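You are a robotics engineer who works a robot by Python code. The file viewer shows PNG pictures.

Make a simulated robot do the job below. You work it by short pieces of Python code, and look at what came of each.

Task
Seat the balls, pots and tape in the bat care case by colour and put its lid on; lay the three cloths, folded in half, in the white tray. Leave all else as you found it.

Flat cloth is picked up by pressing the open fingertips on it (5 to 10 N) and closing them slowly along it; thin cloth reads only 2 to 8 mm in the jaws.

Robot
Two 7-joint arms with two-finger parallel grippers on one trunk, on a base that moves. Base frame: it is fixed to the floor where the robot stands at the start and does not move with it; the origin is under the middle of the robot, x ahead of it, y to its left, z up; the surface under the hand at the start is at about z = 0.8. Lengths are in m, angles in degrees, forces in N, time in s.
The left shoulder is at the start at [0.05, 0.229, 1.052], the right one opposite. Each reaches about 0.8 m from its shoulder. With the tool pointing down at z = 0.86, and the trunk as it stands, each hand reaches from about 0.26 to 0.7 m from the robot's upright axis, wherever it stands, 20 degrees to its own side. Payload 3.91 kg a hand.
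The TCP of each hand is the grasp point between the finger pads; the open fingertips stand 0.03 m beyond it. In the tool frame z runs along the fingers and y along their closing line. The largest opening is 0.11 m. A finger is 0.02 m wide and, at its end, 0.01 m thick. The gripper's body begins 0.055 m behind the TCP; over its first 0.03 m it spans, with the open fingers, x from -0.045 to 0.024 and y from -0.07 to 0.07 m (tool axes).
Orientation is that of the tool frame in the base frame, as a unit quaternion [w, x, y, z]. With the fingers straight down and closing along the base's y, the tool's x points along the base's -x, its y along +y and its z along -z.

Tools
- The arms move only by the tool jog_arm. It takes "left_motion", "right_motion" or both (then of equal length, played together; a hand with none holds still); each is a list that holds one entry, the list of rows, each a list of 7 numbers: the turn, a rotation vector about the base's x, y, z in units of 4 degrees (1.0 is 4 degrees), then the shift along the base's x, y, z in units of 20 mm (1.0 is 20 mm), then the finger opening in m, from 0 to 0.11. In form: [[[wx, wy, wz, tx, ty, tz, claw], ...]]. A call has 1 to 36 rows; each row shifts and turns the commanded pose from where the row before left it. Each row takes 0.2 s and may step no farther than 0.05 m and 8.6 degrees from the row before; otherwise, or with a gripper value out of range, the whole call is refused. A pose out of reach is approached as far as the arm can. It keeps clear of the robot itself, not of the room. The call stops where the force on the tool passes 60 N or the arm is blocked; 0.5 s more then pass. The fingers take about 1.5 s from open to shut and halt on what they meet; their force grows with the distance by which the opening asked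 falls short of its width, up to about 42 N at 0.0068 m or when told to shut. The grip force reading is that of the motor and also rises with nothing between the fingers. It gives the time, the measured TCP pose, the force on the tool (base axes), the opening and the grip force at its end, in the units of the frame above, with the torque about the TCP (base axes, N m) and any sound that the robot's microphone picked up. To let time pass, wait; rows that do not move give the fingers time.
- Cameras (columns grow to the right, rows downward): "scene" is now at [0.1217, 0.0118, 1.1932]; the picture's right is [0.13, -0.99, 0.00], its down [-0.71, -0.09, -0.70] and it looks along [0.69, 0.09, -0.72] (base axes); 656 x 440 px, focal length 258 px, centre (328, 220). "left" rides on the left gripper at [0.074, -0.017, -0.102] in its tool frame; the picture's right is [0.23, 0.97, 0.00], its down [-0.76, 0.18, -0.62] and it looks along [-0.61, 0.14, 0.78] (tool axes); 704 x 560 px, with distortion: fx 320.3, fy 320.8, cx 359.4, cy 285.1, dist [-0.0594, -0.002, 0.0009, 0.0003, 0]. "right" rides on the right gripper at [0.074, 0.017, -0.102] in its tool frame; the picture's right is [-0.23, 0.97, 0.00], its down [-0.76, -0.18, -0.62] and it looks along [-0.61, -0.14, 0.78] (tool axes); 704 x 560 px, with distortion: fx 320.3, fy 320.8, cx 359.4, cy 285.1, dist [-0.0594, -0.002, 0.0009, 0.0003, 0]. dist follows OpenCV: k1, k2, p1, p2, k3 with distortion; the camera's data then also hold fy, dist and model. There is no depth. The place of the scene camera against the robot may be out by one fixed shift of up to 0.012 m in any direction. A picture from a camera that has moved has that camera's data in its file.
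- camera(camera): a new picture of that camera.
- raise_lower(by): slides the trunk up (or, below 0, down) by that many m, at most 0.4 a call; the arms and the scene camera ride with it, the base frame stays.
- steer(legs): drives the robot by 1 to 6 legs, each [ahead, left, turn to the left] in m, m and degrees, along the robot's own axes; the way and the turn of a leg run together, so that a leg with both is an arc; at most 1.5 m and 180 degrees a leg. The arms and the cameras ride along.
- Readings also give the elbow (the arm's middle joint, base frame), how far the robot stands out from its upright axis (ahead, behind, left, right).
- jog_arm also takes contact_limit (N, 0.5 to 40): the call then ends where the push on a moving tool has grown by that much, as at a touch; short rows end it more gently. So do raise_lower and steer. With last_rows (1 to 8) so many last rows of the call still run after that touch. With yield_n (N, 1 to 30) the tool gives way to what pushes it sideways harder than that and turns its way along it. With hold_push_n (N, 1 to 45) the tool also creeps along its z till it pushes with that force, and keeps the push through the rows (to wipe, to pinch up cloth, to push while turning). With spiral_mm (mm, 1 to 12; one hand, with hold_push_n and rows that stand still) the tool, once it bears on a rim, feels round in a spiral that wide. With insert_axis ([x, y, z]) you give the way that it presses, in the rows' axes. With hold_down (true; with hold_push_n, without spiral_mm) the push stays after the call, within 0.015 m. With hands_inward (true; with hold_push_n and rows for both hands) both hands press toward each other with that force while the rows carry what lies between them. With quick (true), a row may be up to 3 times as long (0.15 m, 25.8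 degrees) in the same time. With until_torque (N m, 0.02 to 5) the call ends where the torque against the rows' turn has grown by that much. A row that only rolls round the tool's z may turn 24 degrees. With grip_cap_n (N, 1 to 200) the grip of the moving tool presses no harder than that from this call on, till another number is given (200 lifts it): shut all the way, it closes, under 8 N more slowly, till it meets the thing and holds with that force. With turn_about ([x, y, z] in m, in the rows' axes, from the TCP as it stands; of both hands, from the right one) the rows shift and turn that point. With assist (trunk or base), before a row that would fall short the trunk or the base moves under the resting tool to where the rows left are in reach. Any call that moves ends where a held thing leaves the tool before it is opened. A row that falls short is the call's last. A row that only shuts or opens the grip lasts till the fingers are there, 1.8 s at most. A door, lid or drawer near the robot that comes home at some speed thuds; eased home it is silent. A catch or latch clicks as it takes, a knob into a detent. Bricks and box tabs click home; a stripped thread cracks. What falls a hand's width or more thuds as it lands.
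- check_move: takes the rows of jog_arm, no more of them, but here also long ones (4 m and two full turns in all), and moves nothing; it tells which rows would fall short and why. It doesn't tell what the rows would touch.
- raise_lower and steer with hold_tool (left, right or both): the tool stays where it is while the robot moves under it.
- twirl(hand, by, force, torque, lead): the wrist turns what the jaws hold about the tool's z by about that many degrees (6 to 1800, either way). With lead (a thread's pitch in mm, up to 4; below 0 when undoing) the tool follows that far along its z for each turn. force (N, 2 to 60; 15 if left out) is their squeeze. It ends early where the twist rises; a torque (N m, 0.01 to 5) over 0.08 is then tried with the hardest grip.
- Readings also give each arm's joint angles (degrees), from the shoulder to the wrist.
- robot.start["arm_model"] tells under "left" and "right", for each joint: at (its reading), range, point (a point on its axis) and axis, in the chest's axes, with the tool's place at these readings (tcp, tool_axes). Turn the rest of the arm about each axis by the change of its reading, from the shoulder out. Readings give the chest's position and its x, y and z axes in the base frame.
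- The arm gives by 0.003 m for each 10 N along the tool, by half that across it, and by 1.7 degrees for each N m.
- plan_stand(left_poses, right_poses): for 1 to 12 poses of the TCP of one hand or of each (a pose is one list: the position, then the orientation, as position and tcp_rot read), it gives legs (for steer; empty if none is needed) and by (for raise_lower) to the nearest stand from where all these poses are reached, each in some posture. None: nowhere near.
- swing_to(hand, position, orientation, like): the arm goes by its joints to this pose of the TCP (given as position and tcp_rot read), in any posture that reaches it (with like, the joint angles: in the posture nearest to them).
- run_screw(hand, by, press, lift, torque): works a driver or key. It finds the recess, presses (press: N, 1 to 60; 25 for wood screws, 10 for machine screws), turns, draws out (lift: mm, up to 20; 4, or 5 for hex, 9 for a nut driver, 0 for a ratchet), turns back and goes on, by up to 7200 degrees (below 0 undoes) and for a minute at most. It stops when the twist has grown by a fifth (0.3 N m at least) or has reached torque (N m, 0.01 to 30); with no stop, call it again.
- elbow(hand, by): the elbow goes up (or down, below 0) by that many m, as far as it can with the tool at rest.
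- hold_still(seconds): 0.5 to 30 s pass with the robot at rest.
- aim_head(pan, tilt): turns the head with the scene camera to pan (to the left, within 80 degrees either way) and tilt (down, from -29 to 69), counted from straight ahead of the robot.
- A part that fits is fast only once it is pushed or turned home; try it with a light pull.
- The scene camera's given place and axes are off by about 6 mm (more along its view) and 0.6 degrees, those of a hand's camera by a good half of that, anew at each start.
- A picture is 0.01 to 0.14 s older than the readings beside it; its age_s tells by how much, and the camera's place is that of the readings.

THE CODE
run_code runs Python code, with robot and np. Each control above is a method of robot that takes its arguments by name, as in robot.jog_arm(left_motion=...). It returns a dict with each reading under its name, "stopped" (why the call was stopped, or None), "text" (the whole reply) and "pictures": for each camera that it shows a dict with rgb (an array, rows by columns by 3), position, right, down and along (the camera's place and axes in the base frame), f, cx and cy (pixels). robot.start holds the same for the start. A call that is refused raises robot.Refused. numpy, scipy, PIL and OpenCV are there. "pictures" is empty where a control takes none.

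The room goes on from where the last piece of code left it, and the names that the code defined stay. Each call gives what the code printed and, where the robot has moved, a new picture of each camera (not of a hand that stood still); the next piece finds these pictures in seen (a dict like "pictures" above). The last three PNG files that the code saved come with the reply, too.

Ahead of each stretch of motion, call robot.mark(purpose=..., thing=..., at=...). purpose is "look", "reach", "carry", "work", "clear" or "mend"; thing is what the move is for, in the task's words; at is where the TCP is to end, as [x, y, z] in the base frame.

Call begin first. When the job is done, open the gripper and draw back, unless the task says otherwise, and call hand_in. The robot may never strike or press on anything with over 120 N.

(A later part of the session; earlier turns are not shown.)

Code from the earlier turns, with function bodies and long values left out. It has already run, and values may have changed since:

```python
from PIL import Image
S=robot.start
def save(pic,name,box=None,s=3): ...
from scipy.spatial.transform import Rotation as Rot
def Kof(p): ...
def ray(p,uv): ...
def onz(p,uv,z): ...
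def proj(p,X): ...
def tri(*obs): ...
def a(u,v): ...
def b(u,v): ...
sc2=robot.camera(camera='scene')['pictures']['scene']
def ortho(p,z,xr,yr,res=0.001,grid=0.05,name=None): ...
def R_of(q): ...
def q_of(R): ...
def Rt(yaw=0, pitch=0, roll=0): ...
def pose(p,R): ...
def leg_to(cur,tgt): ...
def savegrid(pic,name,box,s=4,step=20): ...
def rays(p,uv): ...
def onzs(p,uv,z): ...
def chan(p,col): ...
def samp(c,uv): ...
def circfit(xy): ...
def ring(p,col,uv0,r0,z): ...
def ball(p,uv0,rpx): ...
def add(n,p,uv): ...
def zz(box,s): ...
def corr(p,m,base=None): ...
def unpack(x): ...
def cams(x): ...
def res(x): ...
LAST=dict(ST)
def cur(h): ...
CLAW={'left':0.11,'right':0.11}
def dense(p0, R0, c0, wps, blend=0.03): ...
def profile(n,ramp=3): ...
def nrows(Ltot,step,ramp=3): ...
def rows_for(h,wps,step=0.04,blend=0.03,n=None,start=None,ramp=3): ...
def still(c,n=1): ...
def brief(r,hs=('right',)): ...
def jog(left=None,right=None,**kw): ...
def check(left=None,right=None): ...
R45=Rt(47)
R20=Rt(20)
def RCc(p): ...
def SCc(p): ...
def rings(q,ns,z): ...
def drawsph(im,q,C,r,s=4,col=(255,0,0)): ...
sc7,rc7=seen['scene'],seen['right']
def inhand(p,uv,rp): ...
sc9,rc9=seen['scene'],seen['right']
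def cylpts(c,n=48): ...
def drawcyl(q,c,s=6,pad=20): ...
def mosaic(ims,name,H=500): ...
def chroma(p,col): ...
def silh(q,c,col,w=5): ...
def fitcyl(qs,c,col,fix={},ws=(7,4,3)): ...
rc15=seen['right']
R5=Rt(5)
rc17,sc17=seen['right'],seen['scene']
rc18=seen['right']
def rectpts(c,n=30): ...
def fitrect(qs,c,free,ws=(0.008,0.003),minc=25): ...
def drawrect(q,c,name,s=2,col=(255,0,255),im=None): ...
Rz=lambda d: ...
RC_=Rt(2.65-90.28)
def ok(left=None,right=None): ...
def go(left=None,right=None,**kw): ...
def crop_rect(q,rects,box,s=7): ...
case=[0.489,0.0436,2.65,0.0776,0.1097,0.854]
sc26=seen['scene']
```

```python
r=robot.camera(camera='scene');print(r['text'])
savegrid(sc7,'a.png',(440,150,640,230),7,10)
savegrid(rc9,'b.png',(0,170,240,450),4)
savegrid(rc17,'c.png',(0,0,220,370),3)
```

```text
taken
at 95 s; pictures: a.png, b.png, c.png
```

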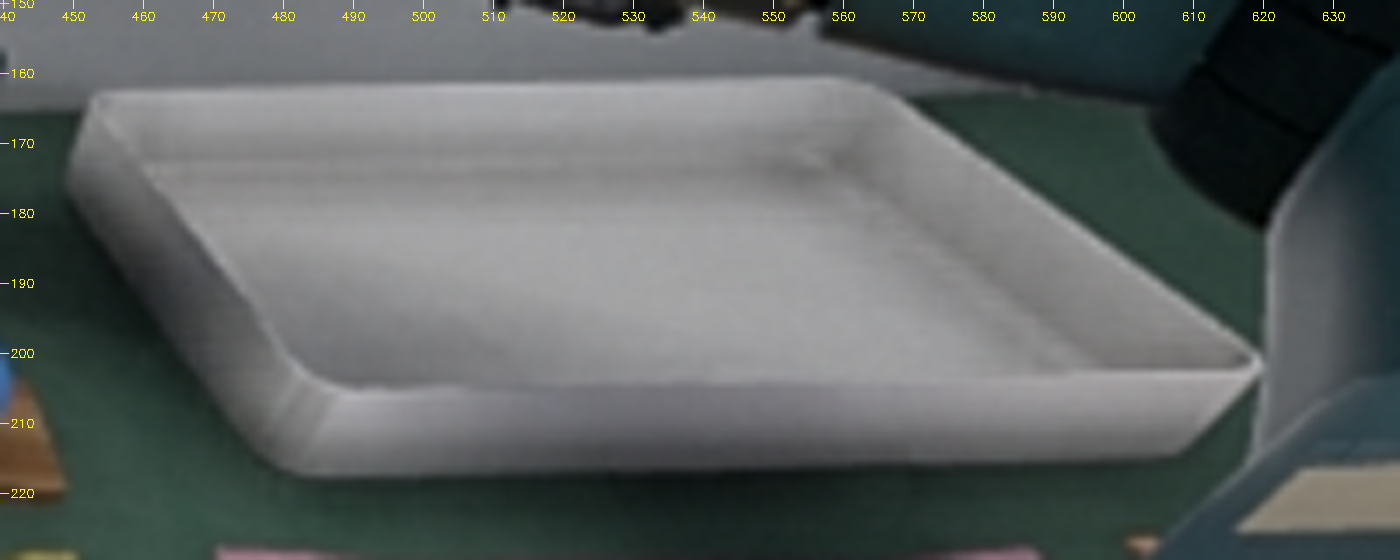

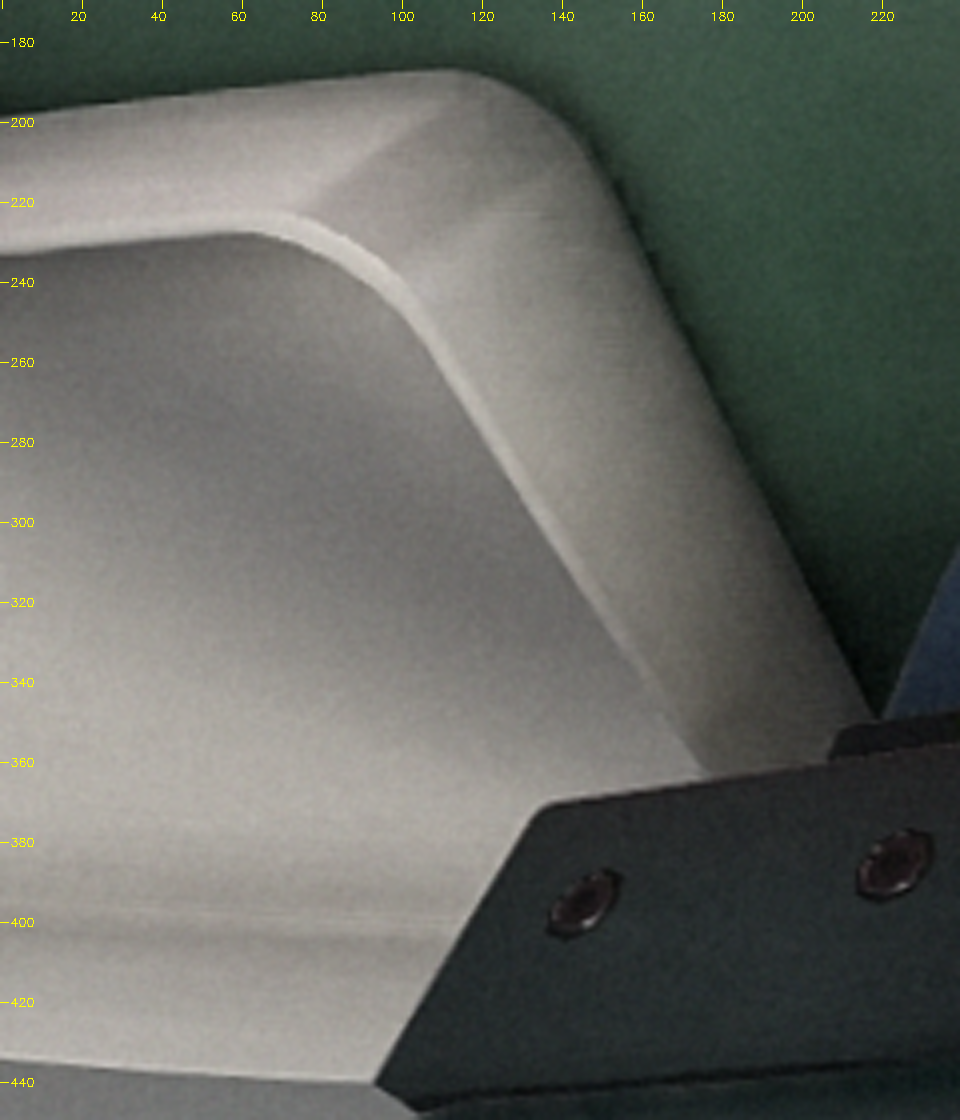

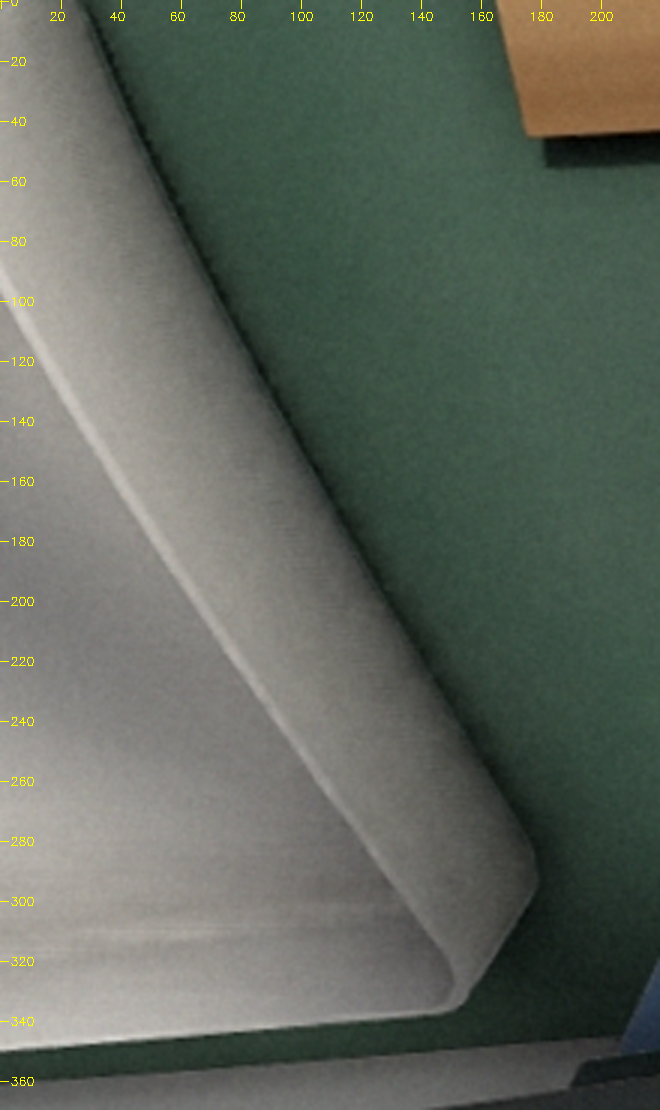

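```python
J7=zz((440,150),7);J9=zz((0,170),4);J17=zz((0,0),3)
s7,q9,q17=SCc(sc7),RCc(rc9),RCc(rc17)
for z in (0.828,0.833,0.838):
    print(z)
    print(' left rim q9',onz(q9,J9(440,365),z),onz(q9,J9(640,670),z),' q17',onz(q17,J17(20,325),z),onz(q17,J17(400,880),z),' s7',onz(s7,J7(280,345),z),onz(s7,J7(120,135),z))
    print(' near rim q9',onz(q9,J9(10,240),z),onz(q9,J9(230,222),z),' s7',onz(s7,J7(400,392),z),onz(s7,J7(1200,372),z))
    print(' far rim q9',onz(q9,J9(10,1059),z),' q17',onz(q17,J17(10,1049),z),onz(q17,J17(420,1015),z),' s7',onz(s7,J7(150,92),z),onz(s7,J7(800,78),z))
    print(' right rim s7',onz(s7,J7(910,105),z),onz(s7,J7(1240,345),z))
print('bottom near',onz(q9,J9(10,112),0.797),onz(q9,J9(400,70),0.797),'left',onz(q9,J9(660,265),0.797),onz(q17,J17(300,420),0.797))
print('table back edge',onz(q17,J17(10,1080),0.797),onz(q17,J17(600,1040),0.797))
ortho(SCc(sc2),0.798,(0.3,1.0),(-1.15,0.3),0.001,name='a.png');
ortho(s7,0.798,(0.3,1.0),(-0.85,0.1),0.0007,name='b.png');
```

```text
0.828
 left rim q9 [ 0.7252 -0.4377  0.828 ] [ 0.777 -0.437  0.828]  q17 [ 0.7537 -0.4384  0.828 ] [ 0.8588 -0.4362  0.828 ]  s7 [ 0.7353 -0.4353  0.828 ] [ 0.8681 -0.4364  0.828 ]
 near rim q9 [ 0.7048 -0.4823  0.828 ] [ 0.7053 -0.4523  0.828 ]  s7 [ 0.7094 -0.4623  0.828 ] [ 0.7088 -0.7303  0.828 ]
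 far rim q9 [ 0.9047 -0.6628  0.828 ]  q17 [ 0.8953 -0.5789  0.828 ] [ 0.8963 -0.4551  0.828 ]  s7 [ 0.8998 -0.4618  0.828 ] [ 0.9002 -0.7308  0.828 ]
 right rim s7 [ 0.8777 -0.7599  0.828 ] [ 0.7222 -0.756   0.828 ]
0.833
 left rim q9 [ 0.722  -0.4327  0.833 ] [ 0.7715 -0.432   0.833 ]  q17 [ 0.7539 -0.4331  0.833 ] [ 0.8553 -0.4309  0.833 ]  s7 [ 0.729  -0.4302  0.833 ] [ 0.8601 -0.4313  0.833 ]
 near rim q9 [ 0.7025 -0.4753  0.833 ] [ 0.703  -0.4466  0.833 ]  s7 [ 0.7034 -0.4569  0.833 ] [ 0.7029 -0.7212  0.833 ]
 far rim q9 [ 0.8938 -0.6481  0.833 ]  q17 [ 0.8905 -0.5685  0.833 ] [ 0.8915 -0.4491  0.833 ]  s7 [ 0.8913 -0.4564  0.833 ] [ 0.8917 -0.7217  0.833 ]
 right rim s7 [ 0.8695 -0.7504  0.833 ] [ 0.7161 -0.7466  0.833 ]
0.838
 left rim q9 [ 0.7188 -0.4276  0.838 ] [ 0.7661 -0.4269  0.838 ]  q17 [ 0.7541 -0.4277  0.838 ] [ 0.8518 -0.4256  0.838 ]  s7 [ 0.7227 -0.4251  0.838 ] [ 0.852  -0.4262  0.838 ]
 near rim q9 [ 0.7002 -0.4684  0.838 ] [ 0.7006 -0.4409  0.838 ]  s7 [ 0.6975 -0.4515  0.838 ] [ 0.697  -0.7122  0.838 ]
 far rim q9 [ 0.8829 -0.6334  0.838 ]  q17 [ 0.8857 -0.5582  0.838 ] [ 0.8866 -0.4432  0.838 ]  s7 [ 0.8829 -0.451   0.838 ] [ 0.8832 -0.7126  0.838 ]
 right rim s7 [ 0.8613 -0.741   0.838 ] [ 0.71   -0.7372  0.838 ]
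bottom near [ 0.701  -0.5108  0.797 ] [ 0.7015 -0.4504  0.797 ] left [ 0.7311 -0.4284  0.797 ] [ 0.7794 -0.4274  0.797 ]
table back edge [ 0.9386 -0.6574  0.797 ] [ 0.9423 -0.4455  0.797 ]
at 95 s; pictures: a.png, b.png
```

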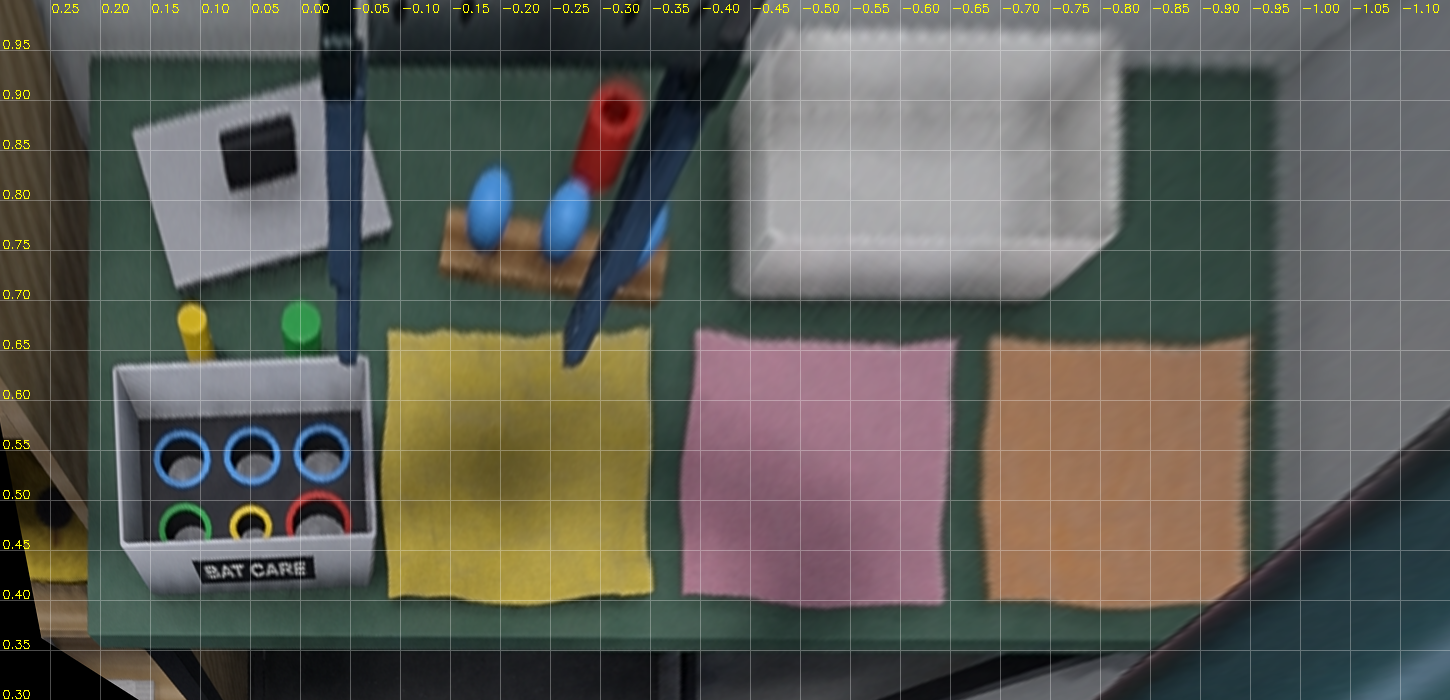

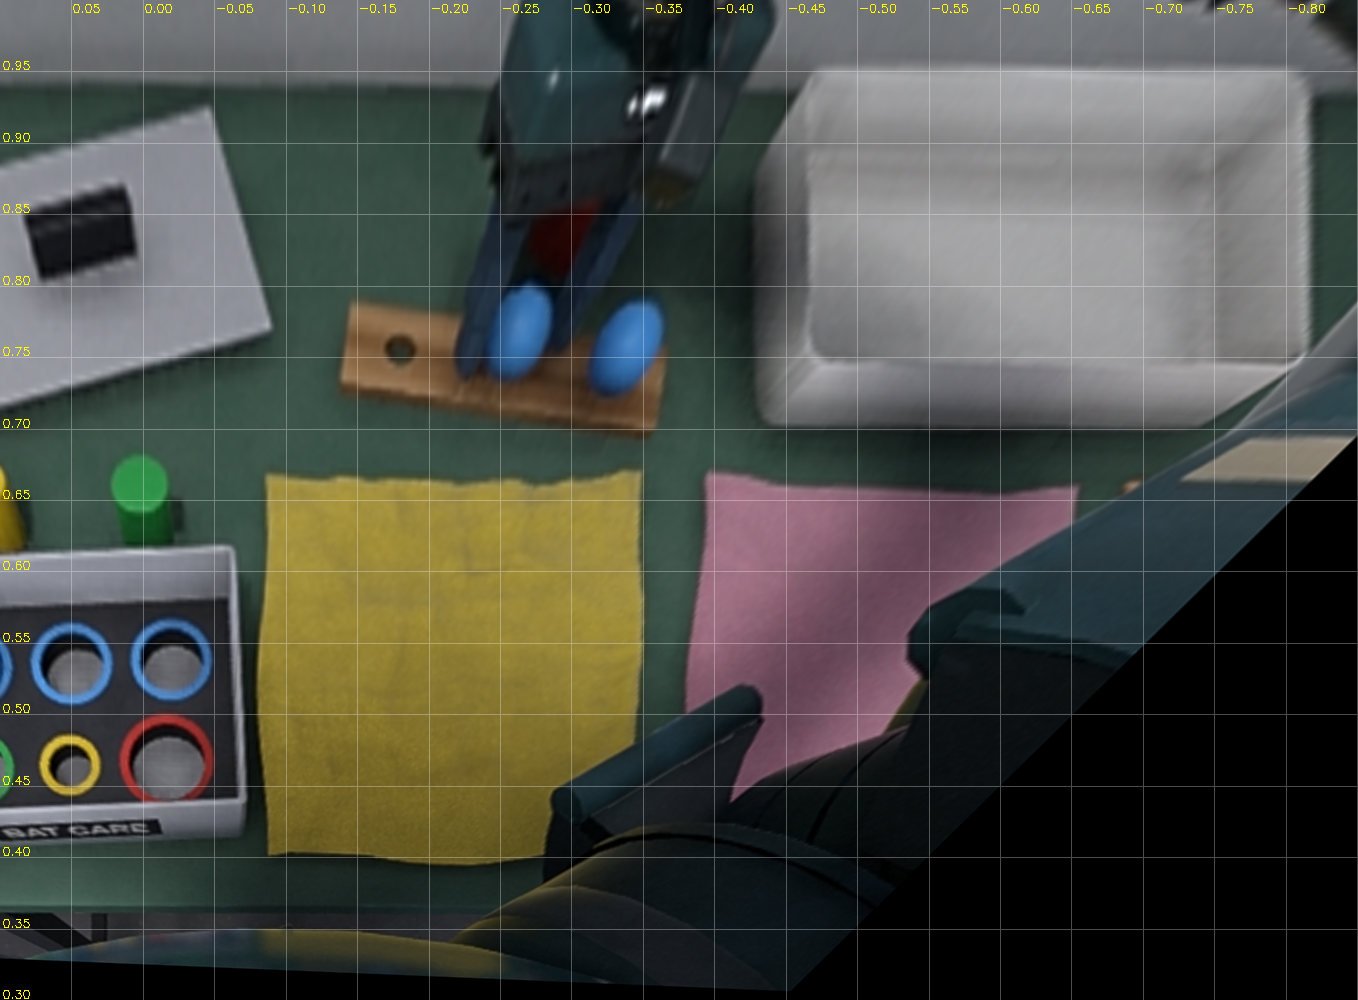

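```python
AM=S['arm_model']
def rodr(a,t):
    K=np.array([[0,-a[2],a[1]],[a[2],0,-a[0]],[-a[1],a[0],0]]);return np.eye(3)+np.sin(t)*K+(1-np.cos(t))*K@K
AX={h:np.array(AM[h]['axis'])/np.linalg.norm(AM[h]['axis'],axis=1,keepdims=True) for h in AM}
def fk(h,qd,stand):
    m=AM[h];Rm=Rz(stand[2]).as_matrix();t=np.array([stand[0]-0.002,stand[1]-0.002,1.0518+(stand[3] if len(stand)>3 else 0)])
    pts=[];axs=[]
    for i in range(7):
        p=np.array(m['point'][i]);pts.append(Rm@p+t);axs.append(Rm@AX[h][i])
        Ri=rodr(AX[h][i],np.radians(qd[i]-m['at'][i]));t=t+Rm@(p-Ri@p);Rm=Rm@Ri
    T=Rm@np.array(m['tcp'])+t;Rt_=Rm@np.array(m['tool_axes']).T
    return T,Rt_,np.array(pts),np.array(axs)
def ikstep(h,qd,stand,p,R,Wt=np.ones(7),it=6):
    qd=np.array(qd,float);rng=np.array(AM[h]['range'])
    for k in range(it):
        T,Rm,pts,axs=fk(h,qd,stand)
        e=np.r_[p-T,(R*Rot.from_matrix(Rm).inv()).as_rotvec()]
        J=np.r_[np.cross(axs,T-pts).T,axs.T]
        dq=Wt*(J.T@np.linalg.solve((J*Wt)@J.T+1e-5*np.eye(6),e))
        qd=np.clip(qd+np.degrees(dq),rng[:,0],rng[:,1])
    return qd,np.linalg.norm(e[:3])
def sim(h,qd,stand,wps,n=30,Wt=np.ones(7)):
    T,Rm,_,_=fk(h,qd,stand);at,Lt=dense(T,Rot.from_matrix(Rm),0,wps,0.02);Q=[];Er=[]
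    for f in np.linspace(0,1,n+1)[1:]:
        p,R,_=at(f*Lt);qd,e=ikstep(h,qd,stand,p,R,Wt,3);Q.append(qd);Er.append(e)
    return np.array(Q),np.array(Er)
stA=[0.1535,-0.0743,30.02]
T,Rm,pts,axs=fk('right',LAST['right_joint angles'],stA);print(T,LAST['right_position'],pts[3],LAST['right_elbow'])
tests=[([114.2,33.5,-91.3,104.5,-67.1,96.6,-107.4],[((0.735,-0.165,0.93),R20),((0.7496,-0.1788,0.895),)],[102.8,66.4,-100.7,93.6,-84.8,90.6,-143.1]),
([96.9,66.5,-102.3,94.2,-87.9,84.1,-142.6],[((0.7482,-0.1789,0.925),),((0.52,0.111,0.93),R45),((0.52,0.111,0.885),)],[99.8,19.6,-97.1,101.3,-81.5,84.5,-116.3]),
([100.6,24.9,-101.3,122.5,-85.5,79.2,-100.8],[((0.455,0.045,0.915),),((0.835,-0.296,0.915),R5),((0.835,-0.296,0.868),)],[100.0,68.1,-103.6,67.9,-84.8,87.5,-155.6]),
([98.6,24.2,-105.3,50.8,-76.4,85.9,-50.6],[((0.77,0.035,0.932),),((0.5207,-0.2964,0.9318),Rt(-86.6))],[121.8,109.6,-96.6,143.8,-76.3,112.3,-25.9]),
([101.4,36.6,-103.4,134.0,-88.0,79.0,-94.0],[((0.459,-0.018,0.92),),((0.8045,0.038,0.92),Rt(-75.3)),((0.8045,0.038,0.885),)],[98.3,22.8,-105.0,48.2,-76.6,86.6,-50.3])]
for q0,wp,q1 in tests:
    Q,Er=sim('right',q0,stA,wp);print(np.round(Q[-1],1),np.round(Q[-1]-q1,1),fk('right',Q[-1],stA)[2][3]-fk('right',q1,stA)[2][3])
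s2=SCc(sc2);print('leg foot',onz(s2,(975/2.2,652/2.2),0),'skirting',onz(s2,(1040/2.2,690/2.2),0),onz(s2,(900/2.2,570/2.2),0))
print('wheel',onz(RCc(rc18),(490,30),0.05),onz(RCc(rc18),(570,25),0.05),onz(RCc(rc15),(465,22),0.05),onz(RCc(rc15),(540,22),0.05))
```

```text
[0.4897 0.0434 0.8917] [0.4898, 0.0429, 0.8919] [ 0.6097 -0.228   1.1279] [0.61, -0.2278, 1.1269]
[ 103.1   66.3 -101.1   93.5  -84.7   90.5 -143.3] [ 0.3 -0.1 -0.4 -0.1  0.1 -0.1 -0.2] [0.0001 0.0003 0.0006]
[  99.6   19.6  -96.8  101.2  -81.8   84.8 -116.3] [-0.2 -0.   0.3 -0.1 -0.3  0.3  0. ] [ 0.0001  0.0002 -0.0011]
[ 100.5   68.1 -104.4   68.1  -84.6   87.1 -155.5] [ 0.5 -0.  -0.8  0.2  0.2 -0.4  0.1] [-0.      0.      0.0008]
[124.7 109.9 -99.  143.9 -76.9 113.1 -25.8] [ 2.9  0.3 -2.4  0.1 -0.6  0.8  0.1] [ 0.0012  0.0012 -0.0051]
[  99.    22.7 -106.9   48.3  -74.9   85.7  -50.9] [ 0.7 -0.1 -1.9  0.1  1.7 -0.9 -0.6] [-0.0004  0.0001  0.0031]
leg foot [ 0.3982 -0.938   0.    ] skirting [ 0.2565 -0.9834  0.    ] [ 0.671  -0.9687  0.    ]
wheel [0.2251 0.2137 0.05  ] [0.1176 0.3755 0.05  ] [0.2261 0.1881 0.05  ] [0.1182 0.3315 0.05  ]
at 95 s; pictures: none, as the robot has not moved
```

```python
def tipw(tip,pitch=0,roll=0,claw=None,yaw=-90):
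    R=Rt(yaw,pitch,roll);return (np.array(tip,float)-R.apply([0,0,0.03]),R,claw)
CL={'pink':(0.53,-0.517),'yellow':(0.533,-0.217),'orange':(0.527,-0.815)}
def seq(name,dy,al=40):
    xc,yc=CL[name];yt=-0.589
    return [[tipw((xc,yc+dy,0.86)),tipw((xc,yc+dy,0.797))],
     [tipw((xc,yc+dy,0.96)),tipw((0.70,yt+dy,0.975),al*0.6),tipw((0.855,yt+dy,0.975),al),tipw((0.855,yt+dy,0.91),al),tipw((0.755,yt+dy,0.815),al),tipw((0.70,yt+dy,0.89),al)]]
def swivel(h,qd,stand,dz):
    T,Rm,pts,axs=fk(h,qd,stand);z0=pts[3][2];R=Rot.from_matrix(Rm);qd=np.array(qd,float)
    for k in range(300):
        T2,_,pts,axs=fk(h,qd,stand);e=z0+dz-pts[3][2]
        if abs(e)<0.002: break
        J=np.r_[np.cross(axs,T2-pts).T,axs.T];nv=np.linalg.svd(J)[2][-1]
        g=np.cross(axs[:3],pts[3]-pts[:3])[:,2]@nv[:3]
        qd=qd+np.sign(e*g)*nv*0.8;qd,_=ikstep(h,qd,stand,T,R,it=2)
    return qd
def margin(h,Q):
    rng=np.array(AM[h]['range']);m=np.minimum(Q-rng[:,0],rng[:,1]-Q);i=np.unravel_index(m.argmin(),m.shape);return 'j%d:%.0f'%(i[1]+1,m.min())
def trial(stand,dzR=0,order=('pink','yellow','orange'),al=40,q0=None,verbose=True):
    q={'left':LAST['left_joint angles'],'right':LAST['right_joint angles']} if q0 is None else dict(q0)
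    if q0 is None: q['right']=sim('right',q['right'],stA,[((0.49,0.043,0.95),)],5)[0][-1]
    if dzR: q['right']=swivel('right',q['right'],stand,dzR)
    for name in order:
        s=name.ljust(7)
        for h,dy in (('left',0.09),('right',-0.09)):
            for wp in seq(name,dy,al):
                Q,Er=sim(h,q[h],stand,wp,20);q[h]=Q[-1];El=np.array([fk(h,x,stand)[2][3] for x in Q])
                s+=' | %s %s e%.3f'%(h[0],margin(h,Q),Er.max())
                if h=='right': s+=' ey%.3f ez%.2f-%.2f'%(El[:,1].min(),El[:,2].min(),El[:,2].max())
        print(s)
    return q
for stand,dz in (([0.16,-0.5,0,0],0),([0.16,-0.44,-10,0],0),([0.16,-0.40,-20,0],0),([0.16,-0.44,-10,0.1],-0.12),([0.16,-0.46,-5,0],0.15),([0.16,-0.42,-15,0],0.13)):
    print(stand,dz);trial(stand,dz)
```

```text
[0.16, -0.5, 0, 0] 0
pink    | l j6:19 e0.000 | l j6:19 e0.000 | r j4:25 e0.000 ey-0.898 ez1.08-1.15 | r j6:23 e0.000 ey-0.947 ez1.07-1.16
yellow  | l j4:22 e0.000 | l j6:11 e0.000 | r j2:2 e0.000 ey-0.932 ez1.05-1.11 | r j2:2 e0.000 ey-0.950 ez1.03-1.14
orange  | l j2:0 e0.035 | l j2:0 e0.030 | r j6:22 e0.000 ey-1.038 ez1.05-1.07 | r j6:7 e0.000 ey-1.038 ez1.04-1.11
[0.16, -0.44, -10, 0] 0
pink    | l j6:19 e0.000 | l j6:19 e0.000 | r j4:28 e0.000 ey-0.876 ez1.08-1.15 | r j6:22 e0.000 ey-0.909 ez1.06-1.15
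yellow  | l j4:13 e0.000 | l j6:7 e0.000 | r j2:2 e0.000 ey-0.899 ez1.05-1.11 | r j2:2 e0.000 ey-0.912 ez1.03-1.14
orange  | l j2:0 e0.040 | l j2:0 e0.039 | r j6:24 e0.000 ey-0.979 ez1.05-1.07 | r j6:10 e0.000 ey-0.979 ez1.04-1.12
[0.16, -0.4, -20, 0] 0
pink    | l j6:19 e0.000 | l j6:19 e0.000 | r j4:28 e0.000 ey-0.850 ez1.08-1.15 | r j6:22 e0.000 ey-0.868 ez1.06-1.15
yellow  | l j4:6 e0.000 | l j6:1 e0.000 | r j2:0 e0.017 ey-0.859 ez1.06-1.11 | r j2:0 e0.013 ey-0.871 ez1.03-1.14
orange  | l j2:1 e0.000 | l j2:0 e0.005 | r j6:26 e0.000 ey-0.928 ez1.06-1.08 | r j6:14 e0.000 ey-0.927 ez1.05-1.13
[0.16, -0.44, -10, 0.1] -0.12
pink    | l j6:19 e0.000 | l j4:26 e0.000 | r j6:5 e0.000 ey-0.873 ez1.04-1.13 | r j6:12 e0.000 ey-0.903 ez1.03-1.12
yellow  | l j4:15 e0.000 | l j4:15 e0.000 | r j2:2 e0.000 ey-0.893 ez1.02-1.06 | r j2:0 e0.001 ey-0.893 ez1.01-1.09
orange  | l j2:0 e0.066 | l j2:0 e0.029 | r j5:24 e0.000 ey-0.972 ez1.03-1.09 | r j6:13 e0.000 ey-0.976 ez1.01-1.11
[0.16, -0.46, -5, 0] 0.15
pink    | l j6:19 e0.000 | l j6:20 e0.000 | r j3:3 e0.000 ey-0.807 ez1.23-1.30 | r j3:0 e0.048 ey-0.845 ez1.19-1.28
yellow  | l j4:18 e0.000 | l j6:9 e0.000 | r j2:0 e0.014 ey-0.830 ez1.14-1.25 | r j2:1 e0.000 ey-0.881 ez1.16-1.24
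orange  | l j2:0 e0.059 | l j2:0 e0.056 | r j3:0 e0.005 ey-0.992 ez1.11-1.20 | r j3:2 e0.000 ey-0.992 ez1.12-1.23
[0.16, -0.42, -15, 0] 0.13
pink    | l j6:19 e0.000 | l j6:19 e0.000 | r j3:14 e0.000 ey-0.808 ez1.19-1.28 | r j3:1 e0.000 ey-0.819 ez1.14-1.25
yellow  | l j4:9 e0.000 | l j6:4 e0.000 | r j2:0 e0.042 ey-0.789 ez1.14-1.25 | r j2:0 e0.000 ey-0.847 ez1.13-1.23
orange  | l j2:0 e0.018 | l j2:0 e0.025 | r j3:5 e0.000 ey-0.934 ez1.14-1.19 | r j3:0 e0.009 ey-0.933 ez1.14-1.24
at 95 s; pictures: none, as the robot has not moved
```

```python
def evalstand(stand,name,qs,al=40):
    out={};q=dict(qs);worst=999;wj='';err=0;ey=0
    for h,dy in (('left',0.09),('right',-0.09)):
        for wp in seq(name,dy,al):
            Q,Er=sim(h,q[h],stand,wp,10);q[h]=Q[-1];m=margin(h,Q)
            if float(m.split(':')[1])<worst: worst=float(m.split(':')[1]);wj=h[0]+m
            err=max(err,Er.max())
            if h=='right': ey=min(ey,min(fk(h,x,stand)[2][3][1] for x in Q))
    return worst,wj,err,ey,q
qs0={'left':LAST['left_joint angles'],'right':sim('right',LAST['right_joint angles'],stA,[((0.49,0.043,0.95),)],5)[0][-1]}
import time;t0=time.time()
for name,ys,hs in (('pink',(-0.38,-0.41,-0.44),(0,-5,-10,-15)),('yellow',(-0.36,-0.39,-0.42),(0,-5,-10,-15)),('orange',(-0.34,-0.37,-0.40),(-20,-25,-30,-35))):
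    for y0 in ys:
        s=name+' %.2f '%y0
        for hd in hs:
            w,wj,err,ey,_=evalstand([0.165,y0,hd,0],name,qs0);s+='| %d %s e%.3f ey%.3f '%(hd,wj,err,ey)
        print(s)
print(time.time()-t0)
```

```text
pink -0.38 | 0 lj2:0 e0.024 ey-0.891 | -5 lj2:11 e0.002 ey-0.886 | -10 lj6:20 e0.001 ey-0.879 | -15 lj6:20 e0.001 ey-0.870 
pink -0.41 | 0 lj2:9 e0.002 ey-0.910 | -5 lj2:19 e0.001 ey-0.904 | -10 lj6:20 e0.000 ey-0.896 | -15 lj6:19 e0.001 ey-0.887 
pink -0.44 | 0 lj2:16 e0.001 ey-0.926 | -5 lj6:20 e0.000 ey-0.919 | -10 lj6:19 e0.000 ey-0.911 | -15 lj6:19 e0.001 ey-0.902 
yellow -0.36 | 0 lj2:0 e0.910 ey-0.877 | -5 lj2:4 e0.003 ey-0.873 | -10 lj4:11 e0.001 ey-0.866 | -15 lj4:8 e0.001 ey-0.857 
yellow -0.39 | 0 lj2:2 e0.004 ey-0.898 | -5 lj6:13 e0.001 ey-0.892 | -10 lj6:11 e0.001 ey-0.885 | -15 rj2:5 e0.001 ey-0.876 
yellow -0.42 | 0 lj2:11 e0.002 ey-0.915 | -5 rj2:11 e0.001 ey-0.909 | -10 rj2:6 e0.001 ey-0.902 | -15 rj2:0 e0.003 ey-0.892 
orange -0.34 | -20 lj2:0 e0.201 ey-0.870 | -25 lj2:0 e1.259 ey-0.861 | -30 lj2:0 e0.223 ey-0.852 | -35 rj2:0 e1.415 ey-0.842 
orange -0.37 | -20 lj2:0 e0.097 ey-0.899 | -25 lj2:1 e0.217 ey-0.890 | -30 lj2:10 e0.400 ey-0.880 | -35 rj2:0 e0.305 ey-0.870 
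orange -0.40 | -20 lj2:1 e0.002 ey-0.929 | -25 lj2:9 e0.031 ey-0.918 | -30 rj1:0 e0.998 ey-0.908 | -35 rj2:0 e0.061 ey-0.898 
1.2459897994995117
at 95 s; pictures: none, as the robot has not moved
```

```python
def after(cur_,legs):
    x,y,h=cur_
    for a_,b_,t in legs:
        th=np.radians(t);v=Rz(h+t/2).apply([a_,b_,0])*np.sinc(th/2/np.pi);x+=v[0];y+=v[1];h+=t
    return np.round([x,y,h],3)
for X_ in (0.76,0.79,0.82,0.85):
  for yc in (-0.3,-0.5):
    r=robot.plan_stand(left_poses=[pose([X_,yc+0.09,0.86],Rt(-90))],right_poses=[pose([X_,yc-0.09,0.86],Rt(-90))])
    print(X_,yc,r['text'].replace('\n',' '),after(LAST['robot x, y, heading'],r['legs']) if r.get('legs') else None)
```

```text
0.76 -0.3 legs: [[-0.075, -0.3, 0.0], [0.0, 0.0, -30.0]] by: 0.0 [ 0.24 -0.37  0.2 ]
0.76 -0.5 legs: [[-0.075, -0.3, 0.0], [0.0, 0.0, -30.0]] by: 0.0 [ 0.24 -0.37  0.2 ]
0.79 -0.3 legs: [[-0.075, -0.3, 0.0], [0.0, 0.0, -30.0]] by: 0.0 [ 0.24 -0.37  0.2 ]
0.79 -0.5 legs: [[-0.075, -0.3, 0.0], [0.0, 0.0, -30.0]] by: 0.0 [ 0.24 -0.37  0.2 ]
0.82 -0.3 legs: [[-0.075, -0.3, 0.0], [0.0, 0.0, -30.0]] by: 0.0 [ 0.24 -0.37  0.2 ]
0.82 -0.5 legs: None by: None None
0.85 -0.3 legs: None by: None None
0.85 -0.5 legs: None by: None None
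at 95 s; pictures: scene
```

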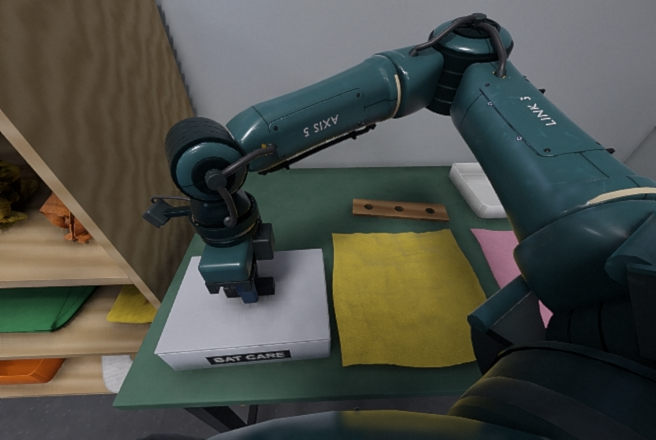

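```python
def evalstand(stand,name,qs,al=40,n=16):
    q=dict(qs);worst=999;wj='';err=0;ey=[]
    for h,dy in (('left',0.09),('right',-0.09)):
        for wp in seq(name,dy,al):
            Q,Er=sim(h,q[h],stand,wp,n);q[h]=Q[-1];m=margin(h,Q)
            if float(m.split(':')[1])<worst: worst=float(m.split(':')[1]);wj=h[0]+m
            err=max(err,Er.max())
            if h=='right': ey.append(min(fk(h,x,stand)[2][3][1] for x in Q))
    return worst,wj,err,ey,q
for x0 in (0.18,0.21):
 for name,ys,hs in (('pink',(-0.37,-0.40),(-5,-10,-15)),('yellow',(-0.37,-0.40),(-5,-10,-15)),('orange',(-0.37,-0.385,-0.40),(-20,-24,-28,-32))):
    for y0 in ys:
        s=name+' %.2f %.3f '%(x0,y0)
        for hd in hs:
            w,wj,err,ey,_=evalstand([x0,y0,hd,0],name,qs0);s+='| %d %s e%.3f ey%.3f %.3f '%(hd,wj,err,*ey)
        print(s)
```

```text
pink 0.18 -0.370 | -5 lj2:11 e0.000 ey-0.863 -0.885 | -10 lj6:19 e0.000 ey-0.857 -0.878 | -15 lj6:19 e0.000 ey-0.849 -0.870 
pink 0.18 -0.400 | -5 lj2:18 e0.000 ey-0.876 -0.904 | -10 lj6:19 e0.000 ey-0.869 -0.897 | -15 lj6:19 e0.000 ey-0.862 -0.888 
yellow 0.18 -0.370 | -5 lj2:11 e0.000 ey-0.749 -0.885 | -10 lj4:8 e0.000 ey-0.770 -0.879 | -15 lj4:5 e0.000 ey-0.789 -0.871 
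yellow 0.18 -0.400 | -5 lj6:12 e0.000 ey-0.777 -0.904 | -10 lj4:9 e0.000 ey-0.799 -0.897 | -15 rj2:4 e0.000 ey-0.818 -0.889 
orange 0.18 -0.370 | -20 lj2:0 e0.082 ey-0.904 -0.903 | -24 lj2:0 e0.017 ey-0.896 -0.895 | -28 lj2:6 e0.003 ey-0.888 -0.886 | -32 rj1:0 e0.999 ey-0.880 -0.894 
orange 0.18 -0.385 | -20 lj2:0 e0.039 ey-0.918 -0.918 | -24 lj2:3 e0.001 ey-0.911 -0.910 | -28 lj2:10 e0.002 ey-0.902 -0.901 | -32 rj2:4 e0.470 ey-0.894 -0.889 
orange 0.18 -0.400 | -20 lj2:1 e0.000 ey-0.933 -0.933 | -24 lj2:7 e0.001 ey-0.926 -0.925 | -28 rj2:12 e0.002 ey-0.917 -0.916 | -32 rj2:0 e0.993 ey-0.908 -0.904 
pink 0.21 -0.370 | -5 rj4:14 e0.000 ey-0.872 -0.894 | -10 rj4:18 e0.000 ey-0.867 -0.889 | -15 lj6:19 e0.000 ey-0.860 -0.882 
pink 0.21 -0.400 | -5 rj4:14 e0.000 ey-0.884 -0.914 | -10 rj4:18 e0.000 ey-0.879 -0.908 | -15 lj4:19 e0.000 ey-0.872 -0.900 
yellow 0.21 -0.370 | -5 lj4:6 e0.000 ey-0.749 -0.894 | -10 lj4:2 e0.000 ey-0.771 -0.889 | -15 lj4:0 e0.007 ey-0.790 -0.882 
yellow 0.21 -0.400 | -5 lj4:7 e0.000 ey-0.777 -0.914 | -10 lj4:3 e0.000 ey-0.799 -0.908 | -15 lj4:0 e0.000 ey-0.818 -0.901 
orange 0.21 -0.370 | -20 lj2:0 e0.072 ey-0.910 -0.910 | -24 lj2:0 e0.011 ey-0.904 -0.904 | -28 lj2:5 e0.000 ey-0.896 -0.896 | -32 lj2:11 e0.001 ey-0.887 -0.886 
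orange 0.21 -0.385 | -20 lj2:0 e0.031 ey-0.925 -0.925 | -24 lj2:3 e0.000 ey-0.919 -0.918 | -28 lj2:9 e0.000 ey-0.911 -0.911 | -32 lj2:15 e0.001 ey-0.902 -0.901 
orange 0.21 -0.400 | -20 lj2:1 e0.000 ey-0.940 -0.939 | -24 lj2:6 e0.000 ey-0.934 -0.933 | -28 lj2:12 e0.000 ey-0.926 -0.925 | -32 rj2:15 e0.001 ey-0.916 -0.916
at 95 s; pictures: none, as the robot has not moved
```

```python
stB=[0.18,-0.375,-10.0]
def premap(pw,Rw,tgt):
    c=LAST['robot x, y, heading'];d=Rz(c[2]-tgt[2])
    return d.apply(np.array(pw)-[tgt[0],tgt[1],0])+[c[0],c[1],0],d*Rw
def both(wl,wr,step=0.04,blend=0.03,ramp=3):
    n=max(len(rows_for('left',wl,step,blend,ramp=ramp)),len(rows_for('right',wr,step,blend,ramp=ramp)))
    return rows_for('left',wl,blend=blend,n=n,ramp=ramp),rows_for('right',wr,blend=blend,n=n,ramp=ramp)
pl,Rl=premap((0.53,-0.427,0.955),Rt(-90),stB);pr,Rr_=premap((0.53,-0.607,0.955),Rt(-90),stB);print(pl,pr)
CLAW['right']=0.034
l_,r_=both([(pl,Rl,0.056)],[((0.4898,0.0429,0.95),None,0.04),(pr,Rr_,0.056)],blend=0.02)
print(len(l_),ok(l_,r_))
CLAW['right']=0.0
if ok(l_,r_):
    robot.mark(purpose="clear",thing="lid",at=[float(x) for x in pr])
    r=jog(right=[[0,0,0,0,0,0.1,0.034]]+still(0.034))
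    l_,r_=both([(pl,Rl,0.056)],[((0.4898,0.0429,0.95),None,0.04),(pr,Rr_,0.056)],blend=0.02)
    r=go(l_,r_)
```

```text
[0.4545 0.1133 0.955 ] [ 0.5707 -0.0242  0.955 ]
13 True
t 95.1 stopped: None
  right p [0.4939, 0.0433, 0.8917] rpy [  0.3  -0.  -87.7] F [10.7, -2.8, 16.4] T [-0.24, 0.01, 0.09] w 0.033 g 0.1 
    q [106.5, 28.9, -101.3, 118.4, -79.0, 80.6, 25.0] elb [0.6108, -0.2289, 1.127]
  >> right joints allow a turn about the tool's z of: [180.0, -200.0]
t 98.1 stopped: None
  left p [0.4539, 0.1136, 0.9547] rpy [  0.   -0.1 -49.7] F [-0.2, 0.0, 0.0] T [0.01, -0.02, 0.0] w 0.0575 g 0.1 
    q [104.6, 19.4, -87.7, 109.3, 105.2, -92.0, 10.7] elb [0.289, 0.3651, 1.1279]
  right p [0.566, -0.0244, 0.9481] rpy [ -0.4  -0.3 -49.8] F [-0.2, 0.3, -0.1] T [-0.05, -0.03, 0.0] w 0.055 g 0.0 
    q [108.3, 45.9, -94.6, 117.0, -74.6, 92.3, -29.4] elb [0.604, -0.3212, 1.123]
  >> left joints allow a turn about the tool's z of: [180.0, -200.0]
  >> right joints allow a turn about the tool's z of: [220.0, -140.0]
at 98 s; pictures: scene, right, left
```

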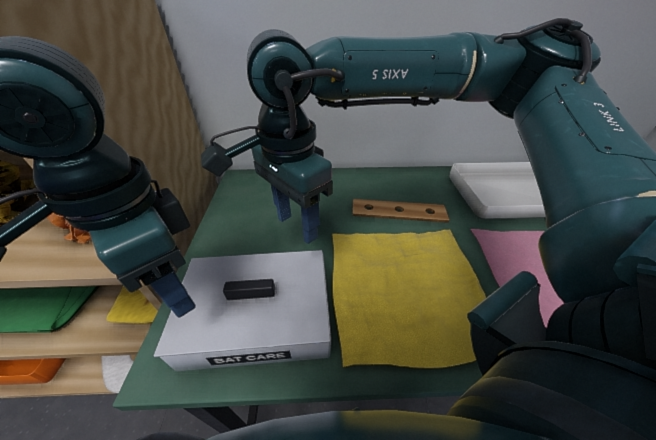

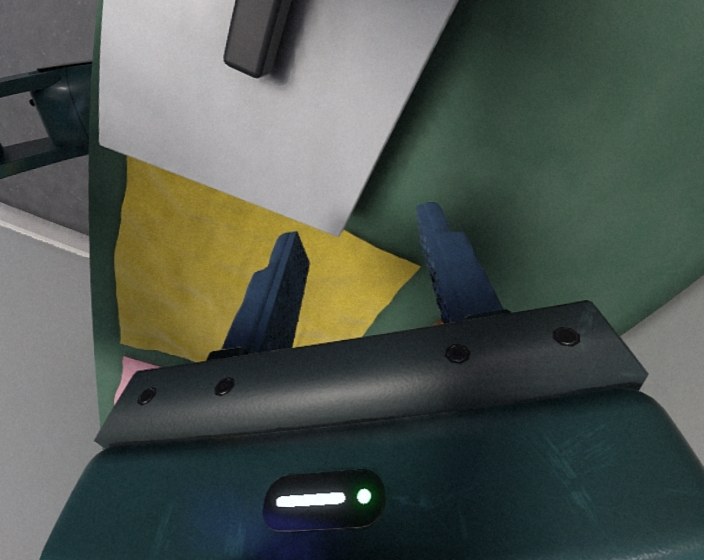

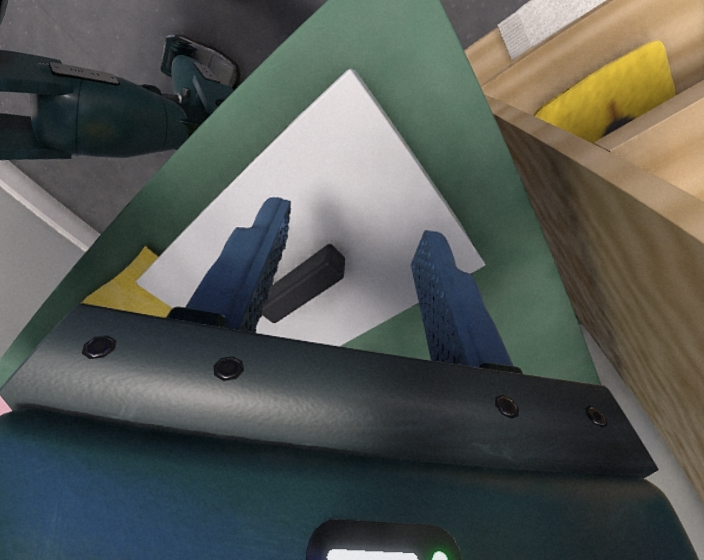

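```python
sc27,rc27,lc27=seen['scene'],seen['right'],seen['left']
Image.fromarray(crop_rect(SCc(sc27),[(case[:5]+[0.8585],(0,255,0))],(135,230,345,380))).save('a.png')
drawrect(lc27,case[:5]+[0.8585],'b.png');
c5=fitrect([RCc(rc27)],case[:5]+[0.8585],[0,1,2],ws=(0.005,0.003))
```

```text
[0.4875 0.0422 2.1533 0.0776 0.1097 0.8585] 0.17736532548257022 [array([18, 10,  3,  7])]
at 98 s; pictures: a.png, b.png
```

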